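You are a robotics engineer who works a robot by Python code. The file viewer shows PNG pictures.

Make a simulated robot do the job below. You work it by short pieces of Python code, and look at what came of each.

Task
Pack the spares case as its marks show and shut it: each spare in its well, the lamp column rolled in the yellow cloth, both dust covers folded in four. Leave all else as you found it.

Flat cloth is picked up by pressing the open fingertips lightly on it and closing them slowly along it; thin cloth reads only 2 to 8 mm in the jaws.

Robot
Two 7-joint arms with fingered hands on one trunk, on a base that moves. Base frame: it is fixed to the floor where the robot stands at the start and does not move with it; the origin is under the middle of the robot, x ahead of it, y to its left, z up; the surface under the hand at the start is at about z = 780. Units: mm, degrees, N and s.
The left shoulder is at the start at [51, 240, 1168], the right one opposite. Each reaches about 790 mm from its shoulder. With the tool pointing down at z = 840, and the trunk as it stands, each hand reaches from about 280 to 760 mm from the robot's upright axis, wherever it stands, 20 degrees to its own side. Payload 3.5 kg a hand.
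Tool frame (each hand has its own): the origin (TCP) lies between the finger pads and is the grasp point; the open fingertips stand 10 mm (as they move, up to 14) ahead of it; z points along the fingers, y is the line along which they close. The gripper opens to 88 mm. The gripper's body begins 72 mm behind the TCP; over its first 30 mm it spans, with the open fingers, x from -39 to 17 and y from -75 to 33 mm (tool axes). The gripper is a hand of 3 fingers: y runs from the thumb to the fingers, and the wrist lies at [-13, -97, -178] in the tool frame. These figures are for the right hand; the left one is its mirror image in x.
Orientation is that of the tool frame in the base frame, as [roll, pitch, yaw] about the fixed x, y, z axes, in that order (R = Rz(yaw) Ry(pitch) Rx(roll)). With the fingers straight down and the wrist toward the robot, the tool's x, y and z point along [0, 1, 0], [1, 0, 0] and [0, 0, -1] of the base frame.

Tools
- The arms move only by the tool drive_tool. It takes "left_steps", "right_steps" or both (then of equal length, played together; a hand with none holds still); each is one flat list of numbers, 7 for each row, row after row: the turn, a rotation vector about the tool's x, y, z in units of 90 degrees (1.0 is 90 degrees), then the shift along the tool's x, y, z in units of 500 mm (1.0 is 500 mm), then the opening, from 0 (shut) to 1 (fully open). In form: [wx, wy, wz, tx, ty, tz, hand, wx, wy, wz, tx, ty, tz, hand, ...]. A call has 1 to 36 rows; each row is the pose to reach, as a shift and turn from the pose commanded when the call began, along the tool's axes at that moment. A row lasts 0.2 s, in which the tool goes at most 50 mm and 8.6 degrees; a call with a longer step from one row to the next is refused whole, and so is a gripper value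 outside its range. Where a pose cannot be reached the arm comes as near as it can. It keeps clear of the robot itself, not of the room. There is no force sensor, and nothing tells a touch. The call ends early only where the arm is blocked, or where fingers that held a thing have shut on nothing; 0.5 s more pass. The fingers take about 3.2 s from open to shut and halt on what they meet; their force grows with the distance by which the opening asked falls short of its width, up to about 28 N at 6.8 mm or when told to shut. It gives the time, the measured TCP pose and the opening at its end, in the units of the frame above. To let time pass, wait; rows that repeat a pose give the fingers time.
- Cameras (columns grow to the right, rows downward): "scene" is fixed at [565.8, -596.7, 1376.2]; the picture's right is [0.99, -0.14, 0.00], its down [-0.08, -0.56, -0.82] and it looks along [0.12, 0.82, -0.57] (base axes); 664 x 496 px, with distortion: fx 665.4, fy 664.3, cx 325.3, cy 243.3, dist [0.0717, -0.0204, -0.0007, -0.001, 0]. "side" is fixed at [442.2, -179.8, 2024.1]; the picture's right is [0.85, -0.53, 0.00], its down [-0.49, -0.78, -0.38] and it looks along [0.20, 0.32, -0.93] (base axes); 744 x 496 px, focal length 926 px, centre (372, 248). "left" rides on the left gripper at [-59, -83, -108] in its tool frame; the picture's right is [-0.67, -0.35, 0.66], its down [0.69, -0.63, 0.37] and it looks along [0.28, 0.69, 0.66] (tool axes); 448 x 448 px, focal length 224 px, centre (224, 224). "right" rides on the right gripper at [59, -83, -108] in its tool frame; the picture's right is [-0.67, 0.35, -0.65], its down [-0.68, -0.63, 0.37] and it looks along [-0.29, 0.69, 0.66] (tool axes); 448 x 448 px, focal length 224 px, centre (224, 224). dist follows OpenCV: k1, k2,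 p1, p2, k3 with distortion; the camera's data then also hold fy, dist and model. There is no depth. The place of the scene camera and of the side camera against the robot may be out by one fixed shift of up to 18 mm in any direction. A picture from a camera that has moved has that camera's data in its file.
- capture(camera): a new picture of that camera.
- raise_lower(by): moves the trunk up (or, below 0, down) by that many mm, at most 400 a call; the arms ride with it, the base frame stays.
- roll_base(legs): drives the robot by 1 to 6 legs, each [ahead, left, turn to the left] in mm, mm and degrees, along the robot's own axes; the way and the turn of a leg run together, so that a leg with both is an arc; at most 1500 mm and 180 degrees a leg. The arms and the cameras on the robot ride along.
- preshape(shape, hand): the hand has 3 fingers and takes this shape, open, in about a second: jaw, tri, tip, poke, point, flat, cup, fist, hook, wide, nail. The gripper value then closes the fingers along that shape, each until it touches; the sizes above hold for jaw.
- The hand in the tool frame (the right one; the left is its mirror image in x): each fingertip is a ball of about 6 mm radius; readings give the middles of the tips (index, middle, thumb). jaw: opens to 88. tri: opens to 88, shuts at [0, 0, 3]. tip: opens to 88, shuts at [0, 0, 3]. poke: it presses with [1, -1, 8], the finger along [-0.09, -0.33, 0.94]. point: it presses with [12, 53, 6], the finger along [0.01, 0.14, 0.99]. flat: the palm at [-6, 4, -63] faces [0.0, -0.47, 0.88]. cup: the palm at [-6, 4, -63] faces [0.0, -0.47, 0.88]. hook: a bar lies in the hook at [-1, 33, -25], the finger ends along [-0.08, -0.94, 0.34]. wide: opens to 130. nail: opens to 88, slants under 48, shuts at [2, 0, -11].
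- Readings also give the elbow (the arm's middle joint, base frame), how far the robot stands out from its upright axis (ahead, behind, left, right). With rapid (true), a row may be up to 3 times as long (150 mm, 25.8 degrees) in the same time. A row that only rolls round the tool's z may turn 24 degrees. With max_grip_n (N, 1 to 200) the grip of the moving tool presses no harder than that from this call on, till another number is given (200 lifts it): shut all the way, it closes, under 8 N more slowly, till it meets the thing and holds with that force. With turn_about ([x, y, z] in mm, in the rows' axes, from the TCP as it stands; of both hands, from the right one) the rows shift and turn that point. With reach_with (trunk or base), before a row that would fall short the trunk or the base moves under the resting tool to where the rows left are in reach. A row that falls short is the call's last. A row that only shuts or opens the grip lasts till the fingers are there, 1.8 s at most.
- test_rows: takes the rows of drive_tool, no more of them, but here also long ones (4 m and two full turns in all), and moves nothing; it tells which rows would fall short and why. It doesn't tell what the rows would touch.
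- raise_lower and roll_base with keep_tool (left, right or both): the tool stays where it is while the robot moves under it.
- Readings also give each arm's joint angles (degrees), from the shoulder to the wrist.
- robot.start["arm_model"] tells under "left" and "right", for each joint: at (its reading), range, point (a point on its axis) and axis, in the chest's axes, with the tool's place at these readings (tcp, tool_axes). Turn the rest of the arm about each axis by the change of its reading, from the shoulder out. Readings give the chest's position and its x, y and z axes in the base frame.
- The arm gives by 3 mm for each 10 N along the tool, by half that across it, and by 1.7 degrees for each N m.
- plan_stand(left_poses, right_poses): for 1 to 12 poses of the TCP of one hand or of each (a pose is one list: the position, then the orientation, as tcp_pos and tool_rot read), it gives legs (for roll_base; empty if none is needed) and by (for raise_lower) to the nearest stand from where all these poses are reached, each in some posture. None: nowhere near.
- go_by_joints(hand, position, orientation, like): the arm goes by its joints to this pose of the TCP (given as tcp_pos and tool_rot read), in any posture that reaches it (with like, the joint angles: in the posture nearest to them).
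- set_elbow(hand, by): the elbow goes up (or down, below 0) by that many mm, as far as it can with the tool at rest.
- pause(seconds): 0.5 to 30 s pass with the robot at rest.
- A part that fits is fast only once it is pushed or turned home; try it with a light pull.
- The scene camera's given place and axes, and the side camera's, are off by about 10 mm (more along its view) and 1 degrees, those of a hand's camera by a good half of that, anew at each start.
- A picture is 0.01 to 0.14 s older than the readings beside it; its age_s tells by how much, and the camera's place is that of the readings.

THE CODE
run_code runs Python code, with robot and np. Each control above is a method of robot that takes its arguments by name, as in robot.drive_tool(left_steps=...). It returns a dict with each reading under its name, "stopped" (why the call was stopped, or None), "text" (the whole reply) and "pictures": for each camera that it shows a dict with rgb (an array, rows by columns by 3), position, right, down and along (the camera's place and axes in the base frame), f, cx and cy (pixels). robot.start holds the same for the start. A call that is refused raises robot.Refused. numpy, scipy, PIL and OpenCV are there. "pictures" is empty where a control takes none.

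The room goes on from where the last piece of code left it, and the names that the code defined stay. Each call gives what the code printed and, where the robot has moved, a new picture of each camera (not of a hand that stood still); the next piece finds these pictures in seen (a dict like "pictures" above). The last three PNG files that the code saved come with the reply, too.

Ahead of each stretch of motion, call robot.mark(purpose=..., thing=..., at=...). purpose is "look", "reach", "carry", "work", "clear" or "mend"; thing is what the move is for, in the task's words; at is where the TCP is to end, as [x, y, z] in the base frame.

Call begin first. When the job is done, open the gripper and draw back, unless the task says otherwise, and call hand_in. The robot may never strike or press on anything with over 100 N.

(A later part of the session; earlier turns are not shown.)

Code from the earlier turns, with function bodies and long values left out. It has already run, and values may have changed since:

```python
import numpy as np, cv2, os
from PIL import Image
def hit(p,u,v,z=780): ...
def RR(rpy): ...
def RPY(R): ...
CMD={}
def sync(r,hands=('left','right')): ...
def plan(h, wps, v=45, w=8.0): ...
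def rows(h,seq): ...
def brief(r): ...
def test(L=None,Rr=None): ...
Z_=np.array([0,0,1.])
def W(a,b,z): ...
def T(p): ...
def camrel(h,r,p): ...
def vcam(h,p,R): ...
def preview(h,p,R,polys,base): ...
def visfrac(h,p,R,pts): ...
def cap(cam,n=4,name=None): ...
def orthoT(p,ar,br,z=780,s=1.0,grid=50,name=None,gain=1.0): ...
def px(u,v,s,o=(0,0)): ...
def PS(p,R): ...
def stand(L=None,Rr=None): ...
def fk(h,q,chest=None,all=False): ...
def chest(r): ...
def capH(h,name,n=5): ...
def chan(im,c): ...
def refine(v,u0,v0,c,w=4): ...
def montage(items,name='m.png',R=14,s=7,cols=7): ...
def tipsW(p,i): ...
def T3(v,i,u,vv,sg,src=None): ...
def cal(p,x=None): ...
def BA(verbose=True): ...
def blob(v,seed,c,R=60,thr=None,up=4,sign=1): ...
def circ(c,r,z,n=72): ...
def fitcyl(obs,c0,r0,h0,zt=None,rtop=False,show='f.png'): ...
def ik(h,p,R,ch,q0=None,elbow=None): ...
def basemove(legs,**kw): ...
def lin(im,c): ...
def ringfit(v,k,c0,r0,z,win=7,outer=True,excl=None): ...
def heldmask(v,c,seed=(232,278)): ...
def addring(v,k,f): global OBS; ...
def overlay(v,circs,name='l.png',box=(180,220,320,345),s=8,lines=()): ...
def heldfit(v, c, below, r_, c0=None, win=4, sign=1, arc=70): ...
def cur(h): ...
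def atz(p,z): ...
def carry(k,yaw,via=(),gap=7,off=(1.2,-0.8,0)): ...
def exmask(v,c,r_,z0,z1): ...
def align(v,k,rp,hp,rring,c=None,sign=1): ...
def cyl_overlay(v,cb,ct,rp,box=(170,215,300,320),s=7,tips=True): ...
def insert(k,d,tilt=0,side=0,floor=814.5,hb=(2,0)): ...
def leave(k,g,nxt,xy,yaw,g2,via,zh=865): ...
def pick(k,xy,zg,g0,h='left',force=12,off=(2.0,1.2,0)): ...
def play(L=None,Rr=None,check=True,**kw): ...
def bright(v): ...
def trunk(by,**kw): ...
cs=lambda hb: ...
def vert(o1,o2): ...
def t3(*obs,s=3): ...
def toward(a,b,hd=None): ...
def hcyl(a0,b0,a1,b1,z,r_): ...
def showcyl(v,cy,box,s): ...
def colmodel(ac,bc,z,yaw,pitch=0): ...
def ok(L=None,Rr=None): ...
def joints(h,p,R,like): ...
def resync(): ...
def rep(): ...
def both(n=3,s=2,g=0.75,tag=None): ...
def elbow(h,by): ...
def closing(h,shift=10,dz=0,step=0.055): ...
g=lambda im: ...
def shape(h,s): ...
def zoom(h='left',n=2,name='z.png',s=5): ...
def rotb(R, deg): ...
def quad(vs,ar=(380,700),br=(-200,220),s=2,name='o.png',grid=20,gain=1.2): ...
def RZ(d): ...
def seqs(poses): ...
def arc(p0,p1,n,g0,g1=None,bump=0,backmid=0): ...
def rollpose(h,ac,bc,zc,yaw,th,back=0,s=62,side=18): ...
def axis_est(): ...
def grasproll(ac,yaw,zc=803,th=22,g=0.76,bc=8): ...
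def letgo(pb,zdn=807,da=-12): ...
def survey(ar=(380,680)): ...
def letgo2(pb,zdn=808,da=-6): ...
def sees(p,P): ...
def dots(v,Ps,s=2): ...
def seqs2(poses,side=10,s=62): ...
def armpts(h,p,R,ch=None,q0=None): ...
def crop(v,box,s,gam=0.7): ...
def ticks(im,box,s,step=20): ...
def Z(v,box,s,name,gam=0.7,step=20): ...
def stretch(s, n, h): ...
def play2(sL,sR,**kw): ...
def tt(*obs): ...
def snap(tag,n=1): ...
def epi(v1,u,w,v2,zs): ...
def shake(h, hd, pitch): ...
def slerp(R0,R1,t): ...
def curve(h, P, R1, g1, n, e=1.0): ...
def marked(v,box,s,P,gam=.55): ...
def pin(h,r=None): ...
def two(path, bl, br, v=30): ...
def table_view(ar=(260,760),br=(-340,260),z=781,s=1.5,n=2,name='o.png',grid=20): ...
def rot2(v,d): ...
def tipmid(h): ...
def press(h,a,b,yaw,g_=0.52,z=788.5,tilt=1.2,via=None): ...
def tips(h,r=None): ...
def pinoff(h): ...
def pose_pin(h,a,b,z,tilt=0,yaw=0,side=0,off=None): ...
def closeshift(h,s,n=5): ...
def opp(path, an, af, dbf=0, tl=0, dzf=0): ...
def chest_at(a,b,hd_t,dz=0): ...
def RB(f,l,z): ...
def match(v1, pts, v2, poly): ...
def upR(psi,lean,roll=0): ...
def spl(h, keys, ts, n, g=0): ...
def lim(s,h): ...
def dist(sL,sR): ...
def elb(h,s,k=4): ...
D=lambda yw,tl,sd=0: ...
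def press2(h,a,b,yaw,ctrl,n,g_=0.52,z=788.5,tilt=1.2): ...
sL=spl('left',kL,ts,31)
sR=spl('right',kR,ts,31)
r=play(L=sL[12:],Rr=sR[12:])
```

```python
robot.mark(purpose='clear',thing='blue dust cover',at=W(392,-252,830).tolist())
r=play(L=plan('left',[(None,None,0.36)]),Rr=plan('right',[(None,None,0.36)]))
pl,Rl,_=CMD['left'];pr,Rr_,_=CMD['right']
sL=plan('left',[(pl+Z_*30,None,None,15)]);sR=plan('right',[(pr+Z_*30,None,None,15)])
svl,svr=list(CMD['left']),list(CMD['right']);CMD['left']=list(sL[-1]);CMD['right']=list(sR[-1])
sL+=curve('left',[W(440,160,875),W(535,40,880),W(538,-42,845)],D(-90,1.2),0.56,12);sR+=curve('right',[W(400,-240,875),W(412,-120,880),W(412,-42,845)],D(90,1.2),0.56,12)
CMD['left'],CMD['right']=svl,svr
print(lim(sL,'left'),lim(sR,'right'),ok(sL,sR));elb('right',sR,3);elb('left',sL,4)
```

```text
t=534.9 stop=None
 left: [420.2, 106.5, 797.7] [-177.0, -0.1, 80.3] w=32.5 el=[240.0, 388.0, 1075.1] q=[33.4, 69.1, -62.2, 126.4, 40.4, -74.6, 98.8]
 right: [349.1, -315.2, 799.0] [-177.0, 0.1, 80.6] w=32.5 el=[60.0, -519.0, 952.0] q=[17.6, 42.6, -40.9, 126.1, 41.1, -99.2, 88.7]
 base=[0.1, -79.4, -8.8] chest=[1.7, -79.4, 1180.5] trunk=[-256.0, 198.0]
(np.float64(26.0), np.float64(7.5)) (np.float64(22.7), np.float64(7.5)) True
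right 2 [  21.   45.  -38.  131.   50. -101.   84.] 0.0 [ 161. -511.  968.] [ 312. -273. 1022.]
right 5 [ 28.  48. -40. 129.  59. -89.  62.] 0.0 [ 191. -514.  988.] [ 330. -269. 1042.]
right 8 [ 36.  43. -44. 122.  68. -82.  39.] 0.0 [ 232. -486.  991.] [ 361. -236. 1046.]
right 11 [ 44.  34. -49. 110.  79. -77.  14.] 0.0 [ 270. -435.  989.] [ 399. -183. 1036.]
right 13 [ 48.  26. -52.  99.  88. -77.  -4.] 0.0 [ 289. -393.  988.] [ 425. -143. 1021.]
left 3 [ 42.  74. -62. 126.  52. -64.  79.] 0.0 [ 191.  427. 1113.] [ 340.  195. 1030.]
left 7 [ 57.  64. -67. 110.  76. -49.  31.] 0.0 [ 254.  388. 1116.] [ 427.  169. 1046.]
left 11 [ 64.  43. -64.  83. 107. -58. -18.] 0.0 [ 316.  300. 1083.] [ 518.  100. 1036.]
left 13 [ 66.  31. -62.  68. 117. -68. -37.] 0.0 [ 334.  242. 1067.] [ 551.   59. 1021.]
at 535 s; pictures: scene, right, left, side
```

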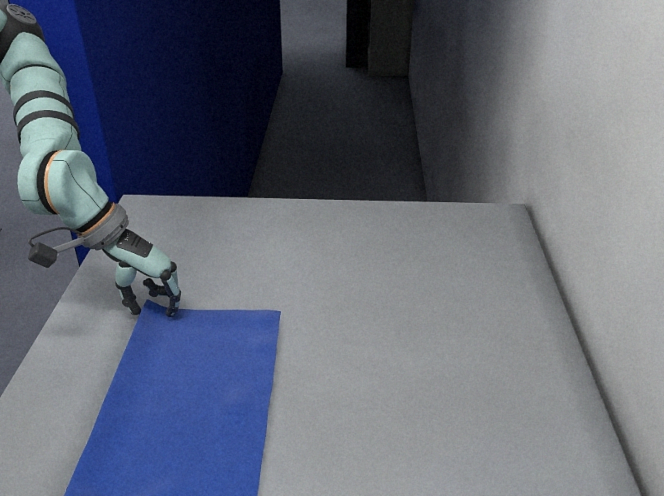

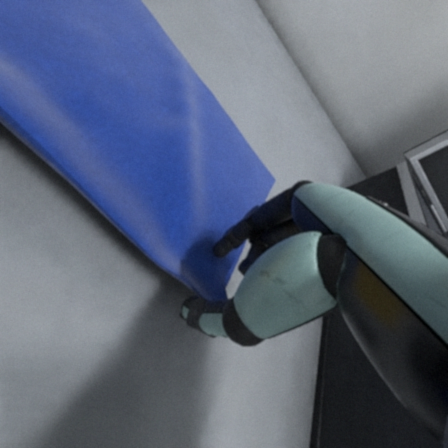

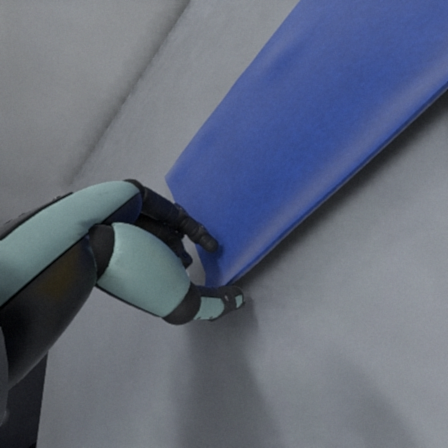

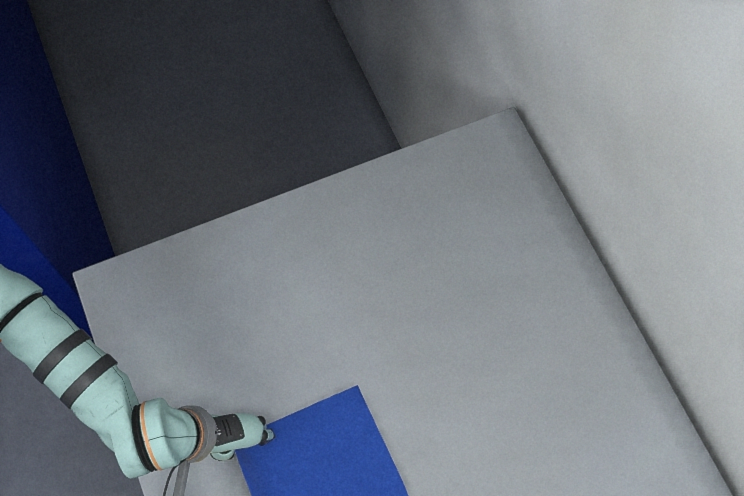

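```python
robot.mark(purpose='reach',thing='blue dust cover',at=W(412,-38,789).tolist())
r=play(L=sL,Rr=sR);print(T(np.array(r['right_elbow'])),tips('left'),tips('right'))
table_view((330,630),(-340,260),z=783,n=4)
```

```text
t=538.4 stop=None
 left: [523.3, -129.7, 844.0] [178.9, 0.1, -9.5] w=47.9 el=[374.0, 188.0, 1078.0] q=[67.6, 33.2, -66.2, 69.4, 119.0, -64.3, -37.3]
 right: [398.9, -109.4, 845.6] [178.8, 0.2, 170.5] w=48.4 el=[224.0, -443.0, 997.0] q=[50.2, 28.2, -54.3, 100.1, 87.6, -74.6, -3.1]
 base=[0.1, -79.4, -8.8] chest=[3.0, -79.8, 1180.6] trunk=[-256.0, 198.0]
[ 294.04 -399.95  997.  ] [[536.8, -72.1, 840.8], [537.7, -11.3, 841.9]] [[412.1, -10.2, 843.5], [411.0, -72.5, 843.1]]
at 538 s; pictures: scene, right, left, side, o.png
```

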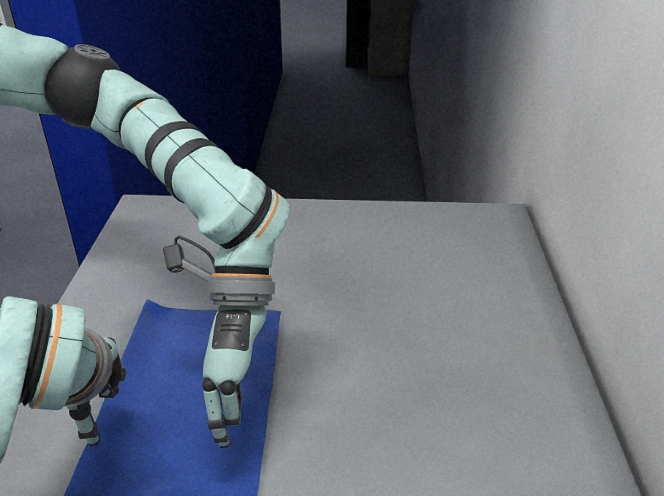

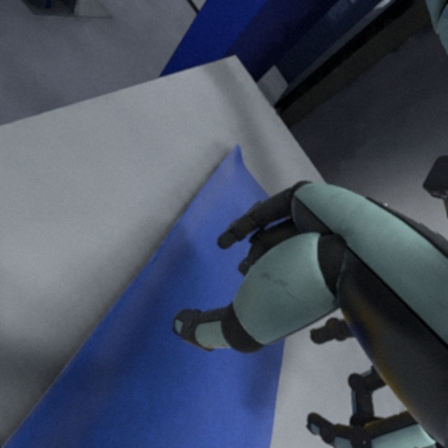

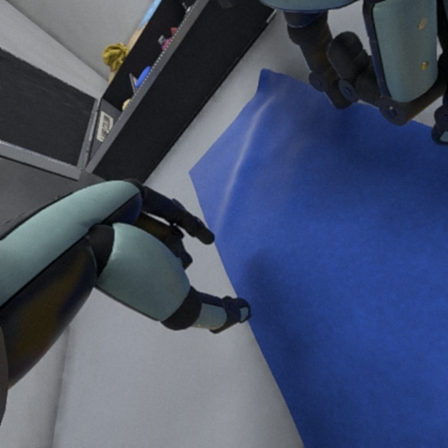

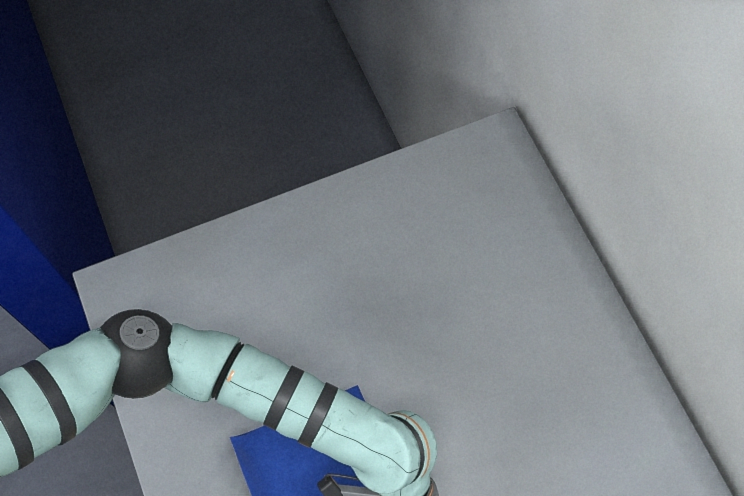

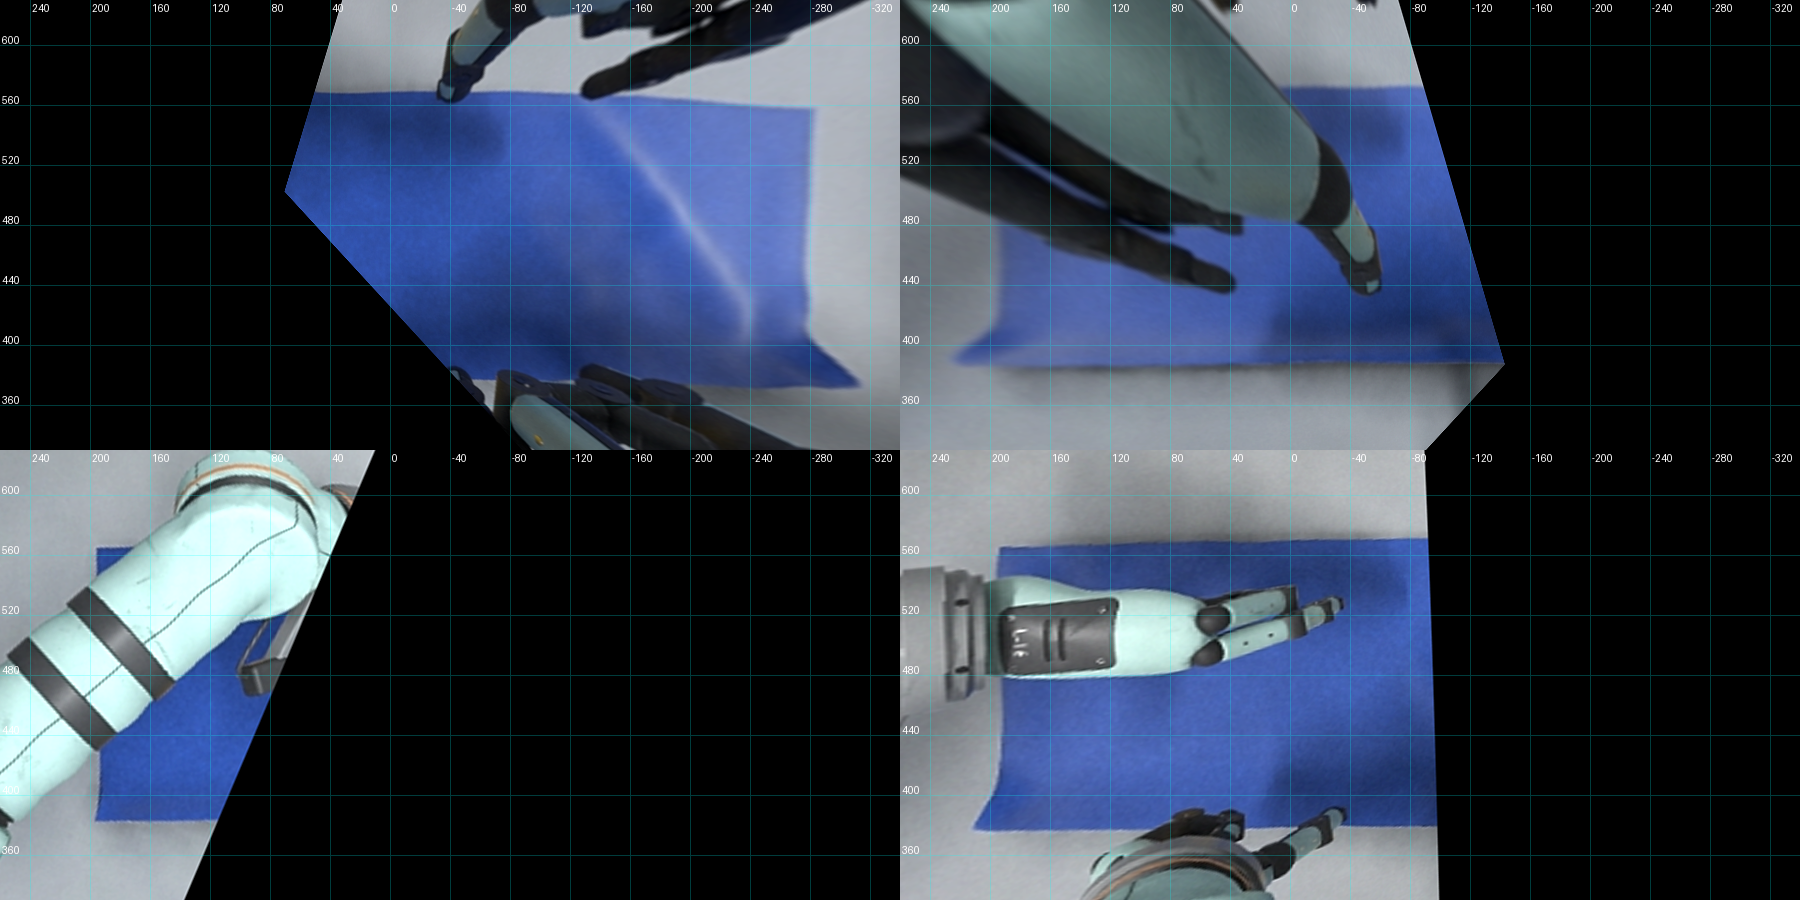

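```python
sL=press('left',535,-47,-90,0.56,z=789);sR=press('right',411,-38,90,0.56,z=789)
n=max(len(sL),len(sR));r=play(L=stretch(sL,n,'left'),Rr=stretch(sR,n,'right'));print(T(np.array(r['right_elbow'])),tips('left'),tips('right'))
robot.mark(purpose='work',thing='blue dust cover',at=W(411,-42,1148).tolist())
r=play(L=plan('left',[(None,None,0)]),Rr=plan('right',[(None,None,0)]),max_grip_n=15);print(tips('left'),tips('right'))
k=both(2)
table_view((330,630),(-340,260),z=783,n=3)
```

```text
t=539.7 stop=None
 left: [519.9, -134.4, 791.2] [179.0, 0.1, -9.4] w=47.9 el=[362.0, 168.0, 1048.0] q=[63.4, 27.5, -65.7, 61.2, 116.5, -61.9, -44.2]
 right: [398.2, -105.6, 791.0] [178.9, 0.1, 170.5] w=48.7 el=[210.0, -428.0, 974.0] q=[45.9, 24.7, -56.0, 92.5, 83.3, -69.1, -11.4]
 base=[0.1, -79.4, -8.8] chest=[1.4, -79.9, 1180.8] trunk=[-256.0, 198.0]
[ 277.76 -387.47  974.  ] [[534.3, -77.3, 787.9], [535.1, -16.5, 789.2]] [[410.8, -6.6, 788.8], [411.4, -70.0, 788.5]]
t=542.6 stop=None
 left: [519.3, -134.7, 791.0] [178.9, 0.1, -9.3] w=3.4 el=[362.0, 168.0, 1048.0] q=[63.4, 27.5, -65.7, 61.2, 116.6, -61.9, -44.3]
 right: [398.7, -106.3, 791.4] [178.9, 0.1, 170.4] w=0.0 el=[210.0, -429.0, 975.0] q=[46.0, 24.7, -55.9, 92.5, 83.5, -69.1, -11.4]
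 base=[0.1, -79.4, -8.8] chest=[1.0, -80.0, 1180.6] trunk=[-256.0, 198.0]
[[532.0, -48.0, 787.6], [535.1, -32.5, 789.5]] [[408.9, -38.5, 789.3], [411.7, -52.2, 787.8]]
views 160
at 543 s; pictures: scene, right, left, side, lr.png, o.png
```

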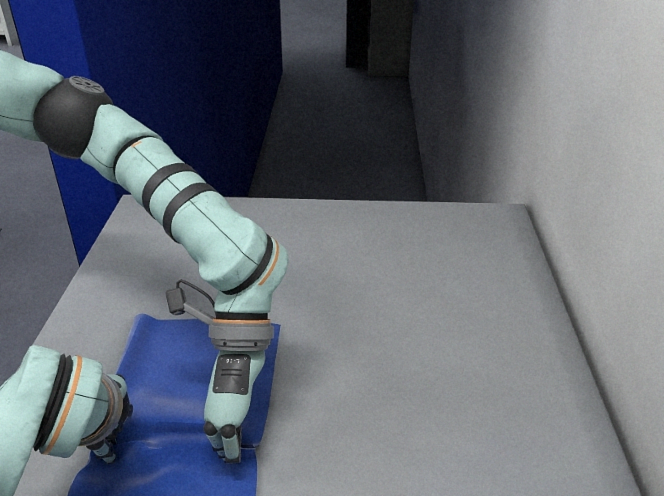

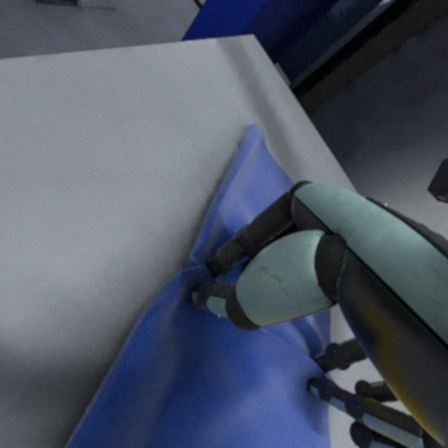

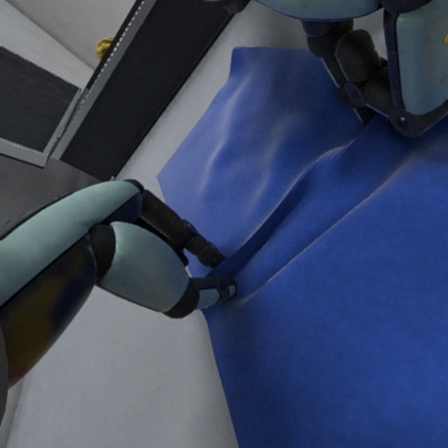

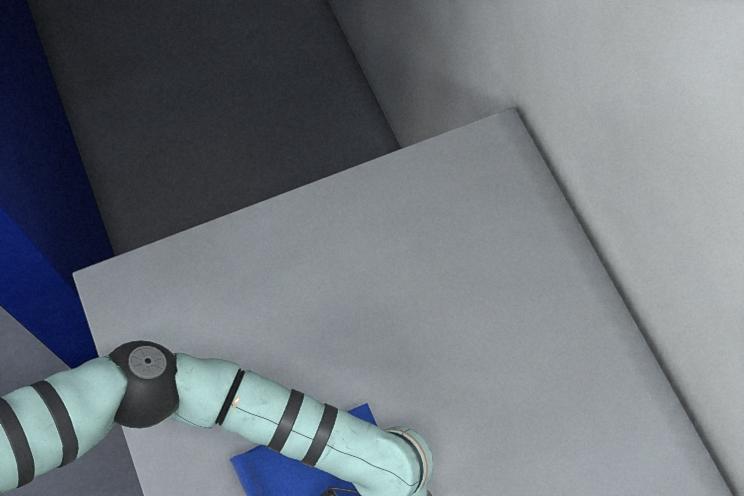

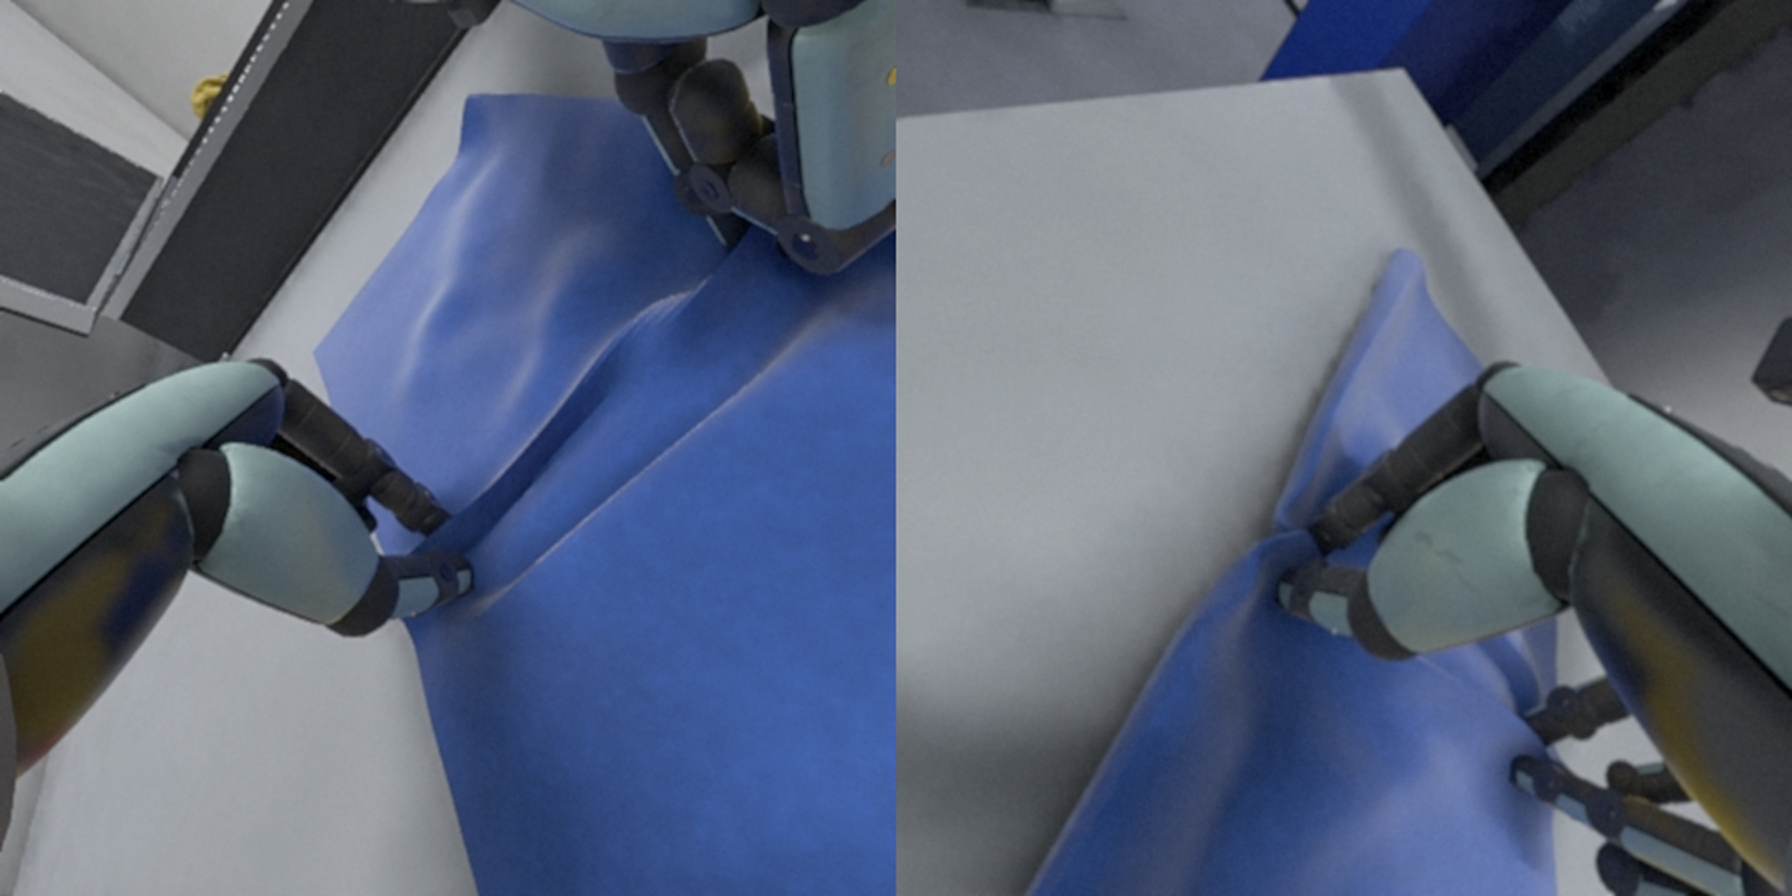

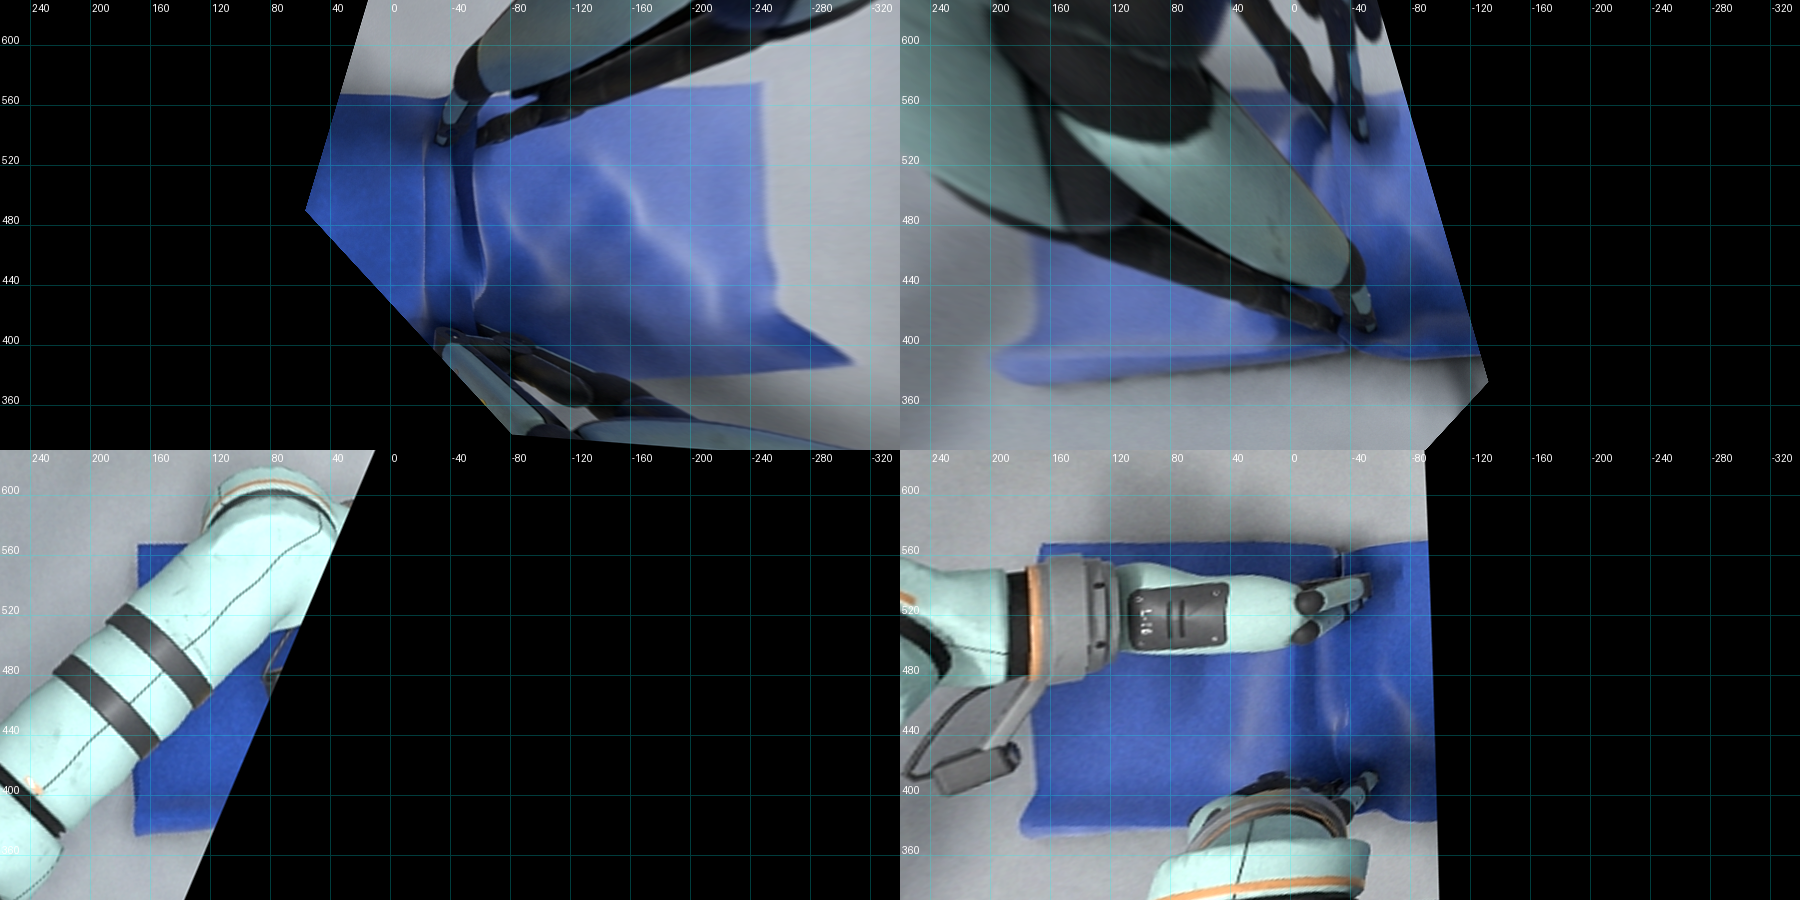

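```python
sL,sR=opp([(-43,830,14),(-43,900,24)],410.5,533.8)
print(lim(sL,'left'),lim(sR,'right'),ok(sL,sR))
r=play(L=sL,Rr=sR);print(tips('left'),tips('right'))
k=both(2)
snap('b16',2);Z('scb16',(40,280,330,496),4,'a.png',0.55)
```

```text
(np.float64(23.3), np.float64(0.0)) (np.float64(23.3), np.float64(0.0)) True
t=544.7 stop=None
 left: [519.1, -136.4, 901.8] [178.9, 0.1, -9.4] w=0.0 el=[383.0, 197.0, 1109.0] q=[72.6, 36.9, -65.9, 76.4, 120.7, -67.0, -29.0]
 right: [399.6, -104.4, 902.9] [178.8, 0.1, 170.4] w=0.0 el=[246.0, -447.0, 1027.0] q=[56.4, 30.0, -52.8, 104.9, 93.0, -79.3, 5.2]
 base=[0.1, -79.4, -8.8] chest=[3.6, -80.0, 1180.5] trunk=[-256.0, 198.0]
[[532.1, -47.4, 900.4], [536.6, -34.5, 899.6]] [[409.3, -38.3, 901.1], [413.8, -48.9, 899.8]]
views 161
at 545 s; pictures: scene, right, left, side, lr.png, a.png
```

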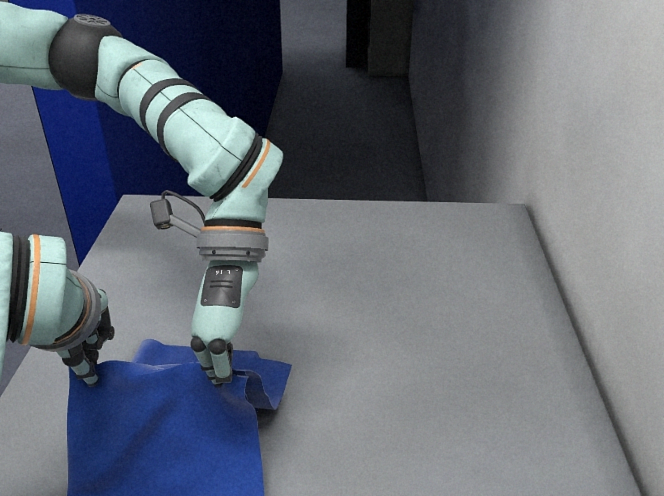

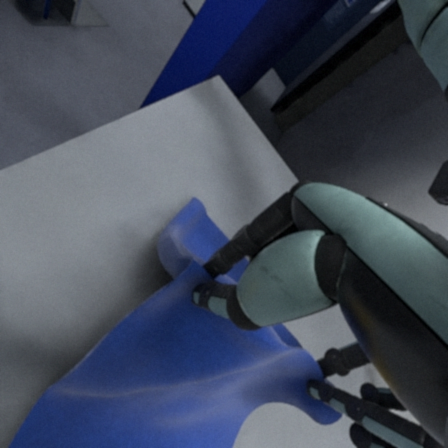

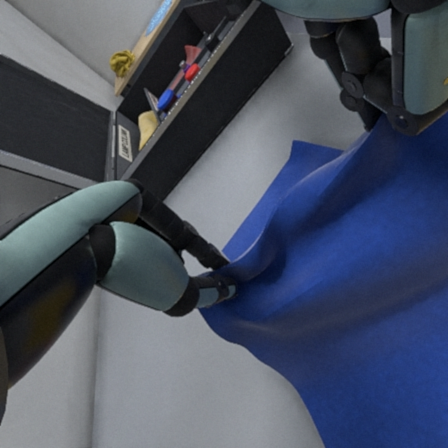

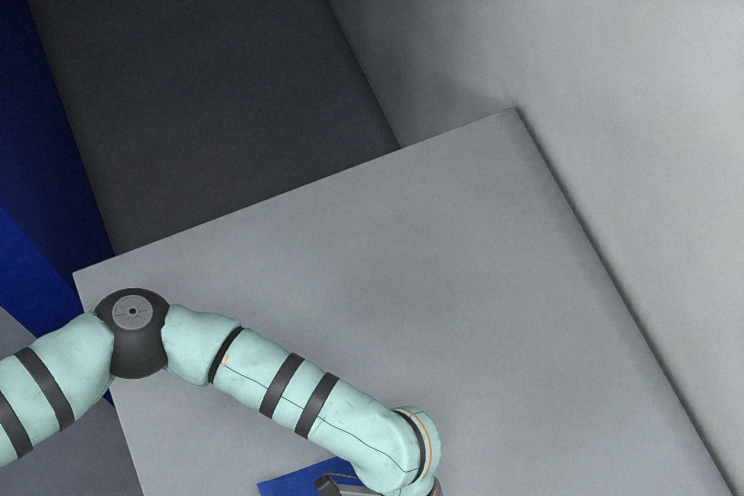

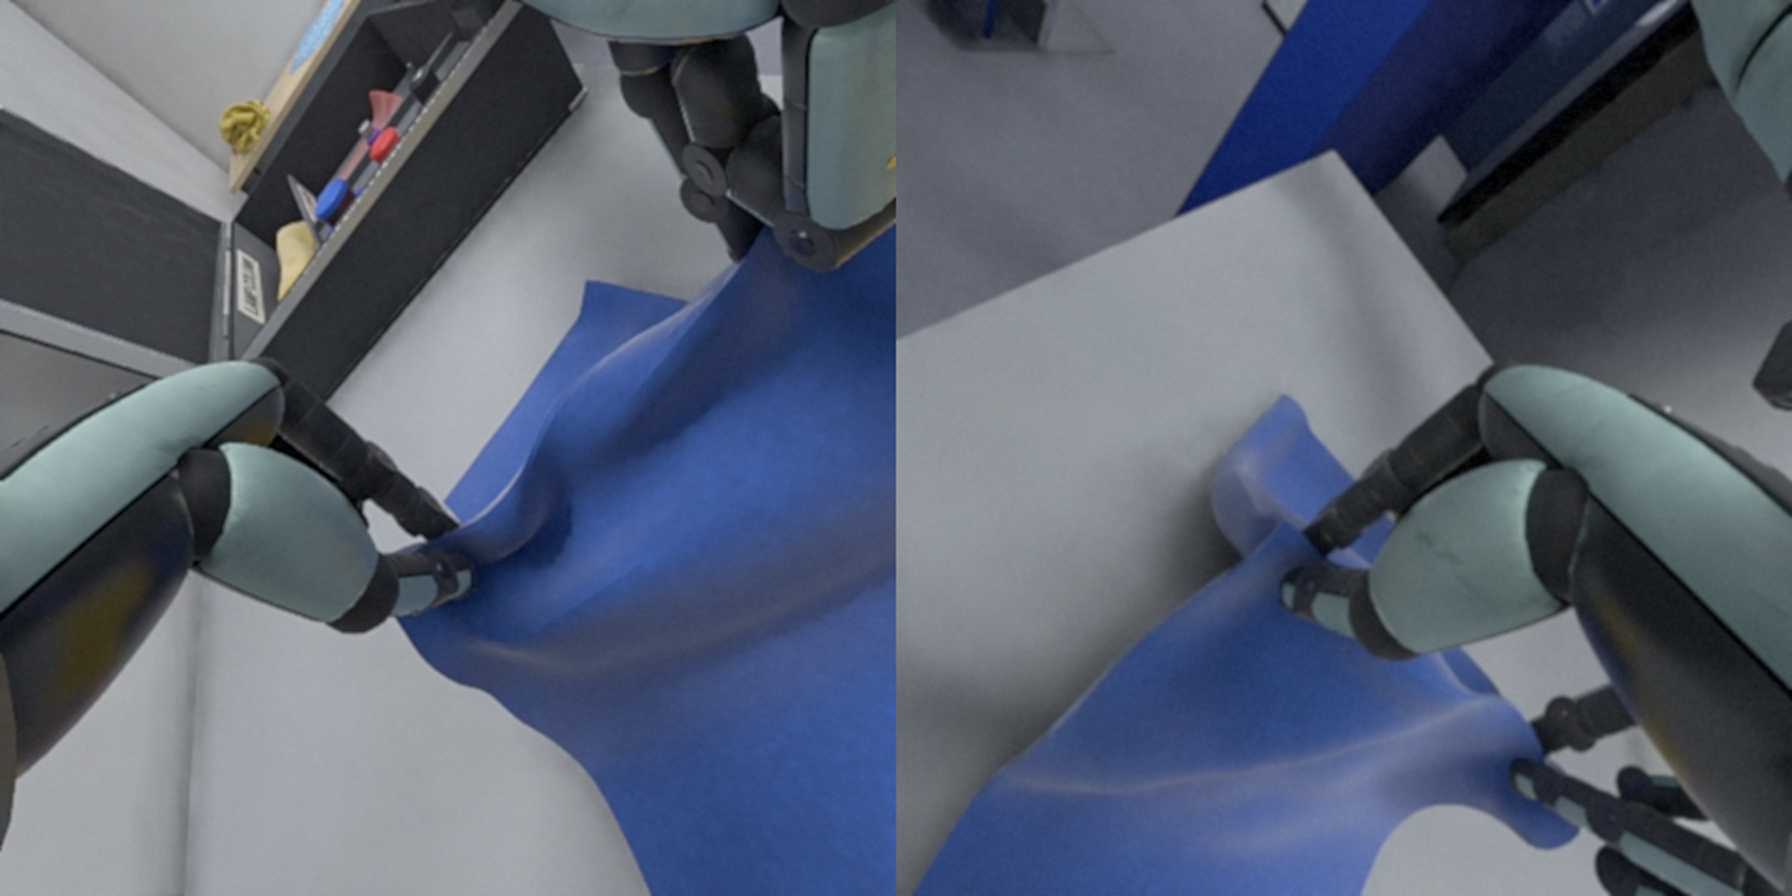

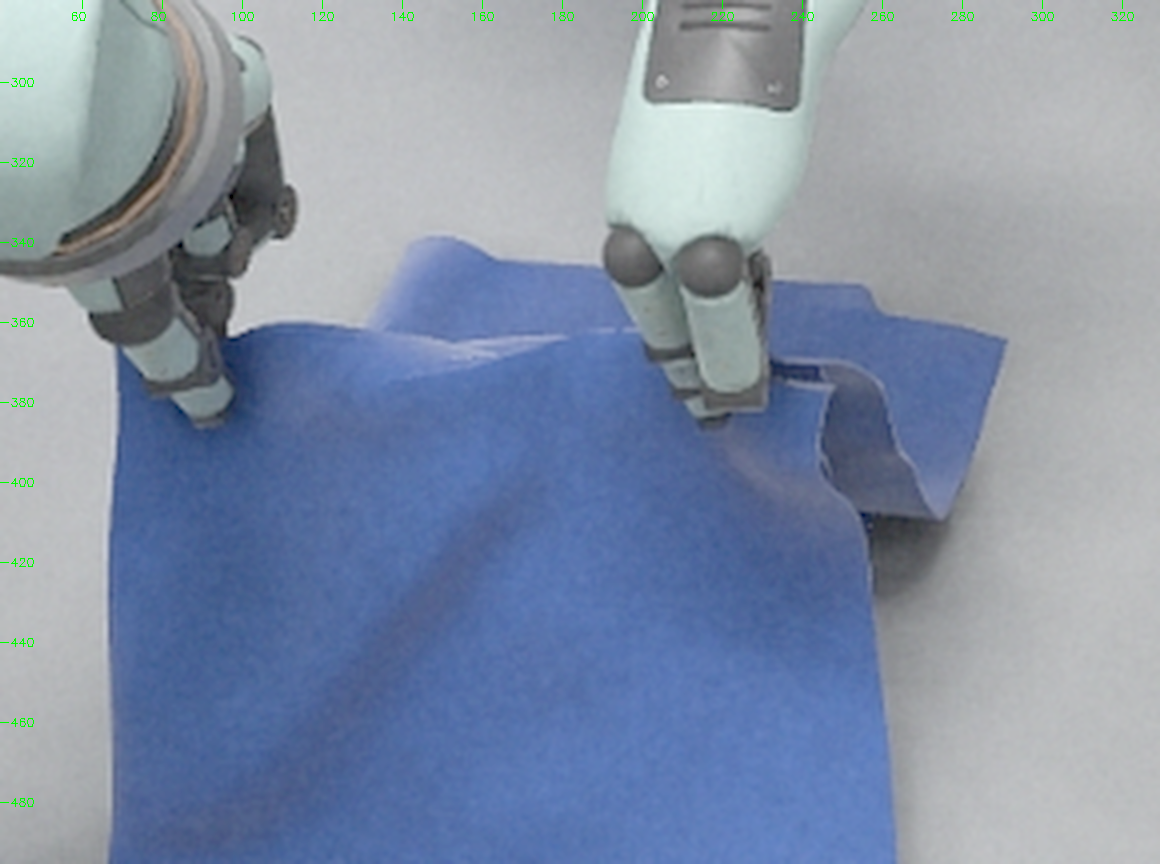

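```python
sL,sR=opp([(-43,1000,25),(-43,1060,30,-8)],410.5,534,dzf=-1)
print(lim(sL,'left'),lim(sR,'right'),ok(sL,sR))
r=play(L=sL,Rr=sR);print(tips('left'),tips('right'))
k=both(2)
snap('b17',2);Z('scb17',(0,130,290,496),3,'a.png',0.55)
```

```text
(np.float64(24.6), np.float64(0.0)) (np.float64(24.9), np.float64(0.0)) True
t=547.0 stop=None
 left: [509.8, -135.8, 1060.3] [178.8, 0.1, -9.4] w=0.0 el=[392.0, 208.0, 1200.0] q=[87.6, 44.6, -63.1, 83.5, 133.6, -78.3, -14.8]
 right: [390.6, -102.7, 1062.1] [178.7, 0.1, 170.4] w=0.0 el=[289.0, -455.0, 1136.0] q=[76.3, 36.4, -47.7, 110.7, 113.1, -87.7, 21.2]
 base=[0.1, -79.4, -8.8] chest=[3.3, -79.9, 1180.8] trunk=[-256.0, 198.0]
[[522.8, -48.3, 1058.9], [528.0, -36.2, 1058.5]] [[400.1, -38.1, 1060.3], [404.4, -48.4, 1058.8]]
views 162
at 548 s; pictures: scene, right, left, side, lr.png, a.png
```

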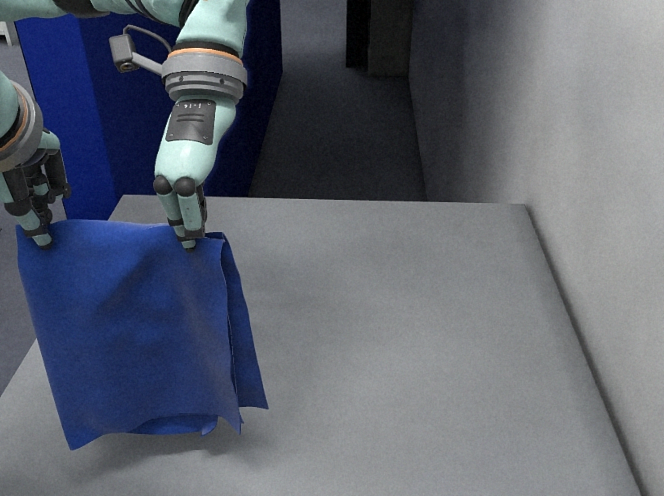

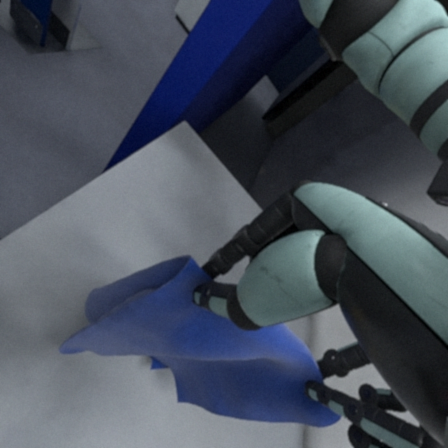

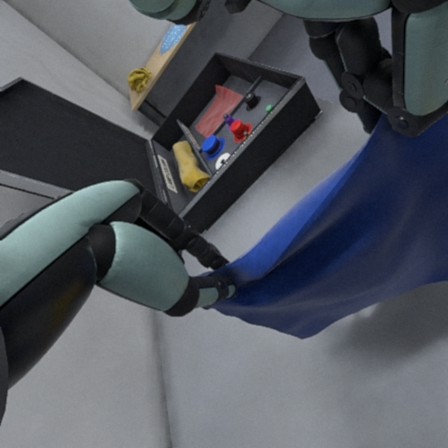

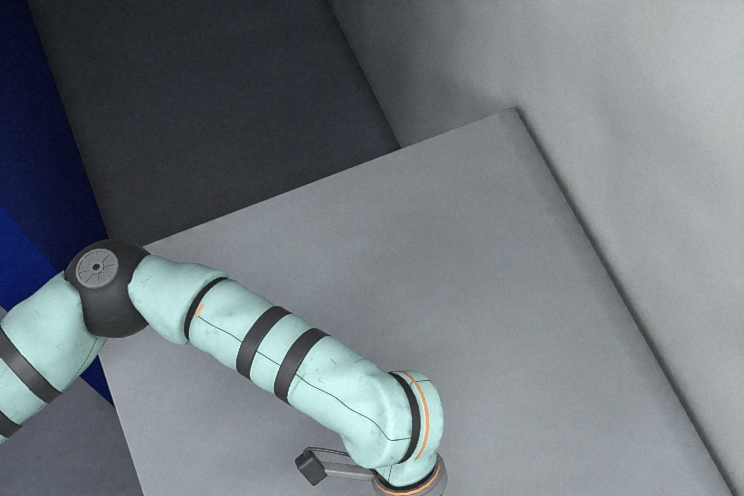

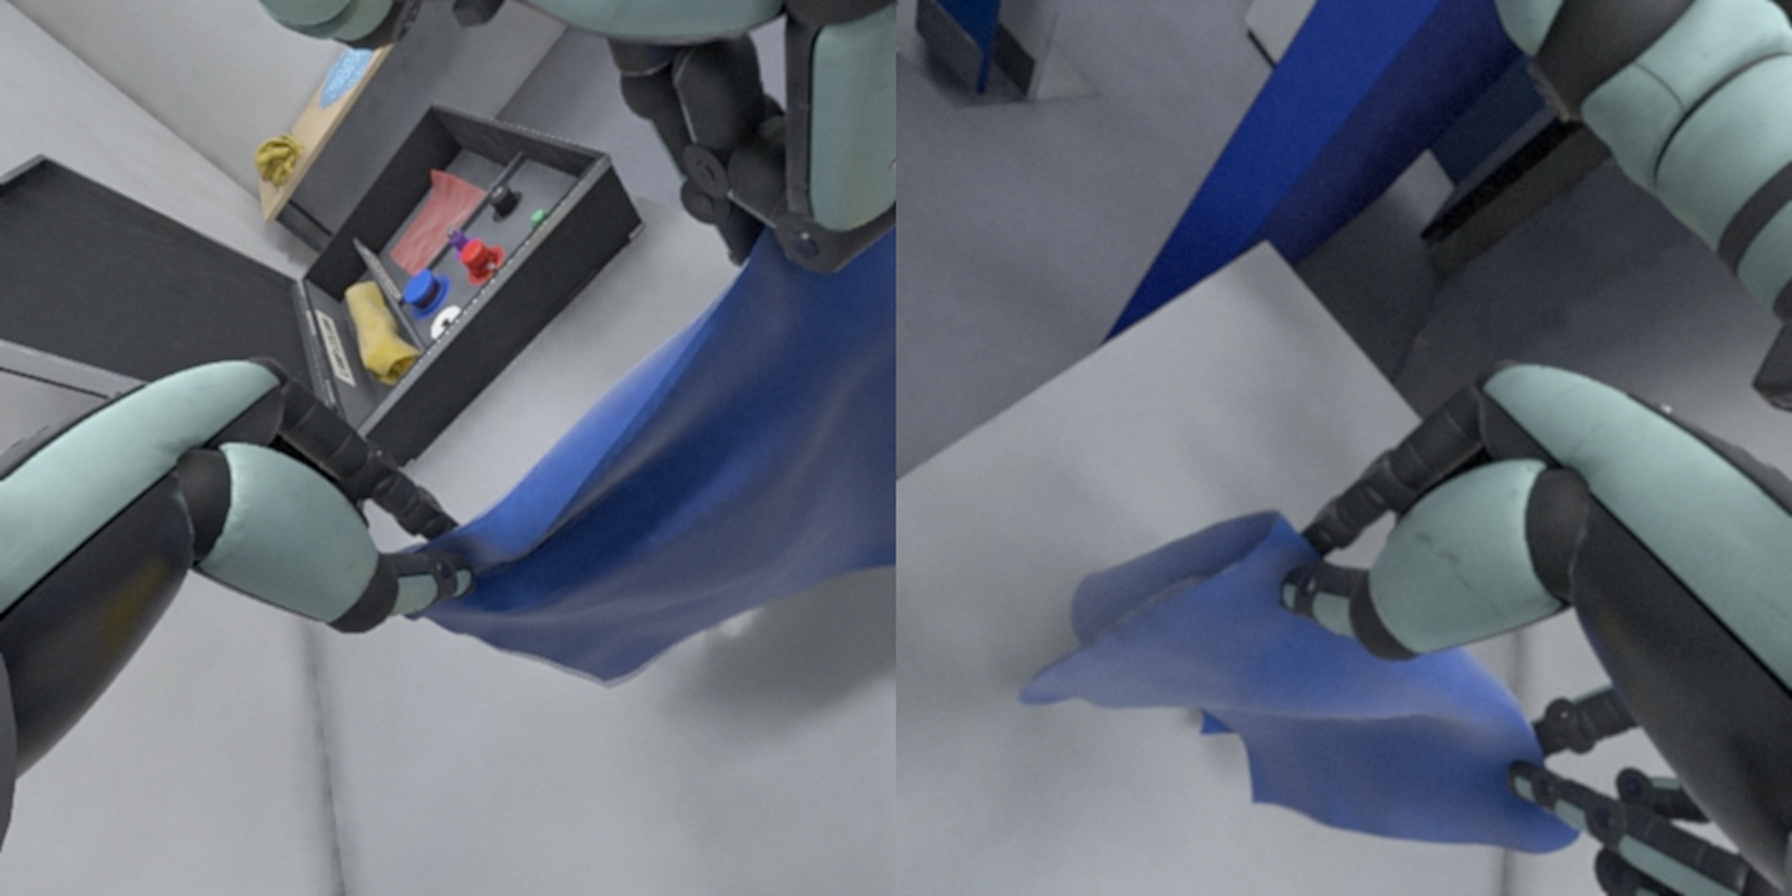

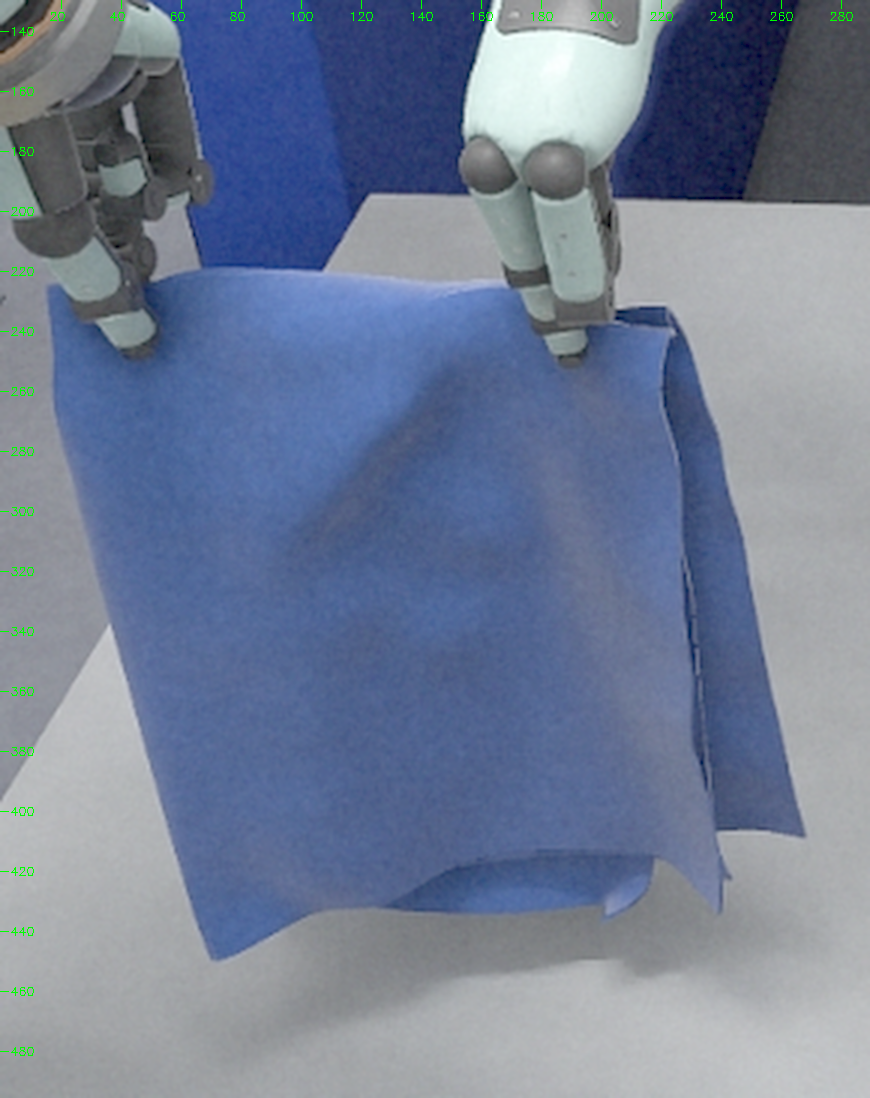

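```python
snap('b18',8)
Z('scb18',(170,215,290,455),5,'a.png',0.5,10)
Z('rb18',(50,300,230,430),7,'b.png',0.5,10)
Z('lb18',(180,250,448,370),5,'c.png',0.5,10)
tt(('scb18',201,435),('rb18',153,368));tt(('scb18',239,433),('rb18',179,402));tt(('scb18',268,408),('lb18',304,341))
```

```text
[512.4 -51.1 824.1] [[1.7, -2.0], [-1.8, 0.8]]
[555.8 -71.2 852.3] [[1.1, -1.5], [-1.3, 0.7]]
[578.5 -37.7 848.7] [[-0.3, 0.2], [-0.2, 0.2]]
at 548 s; pictures: a.png, b.png, c.png
```

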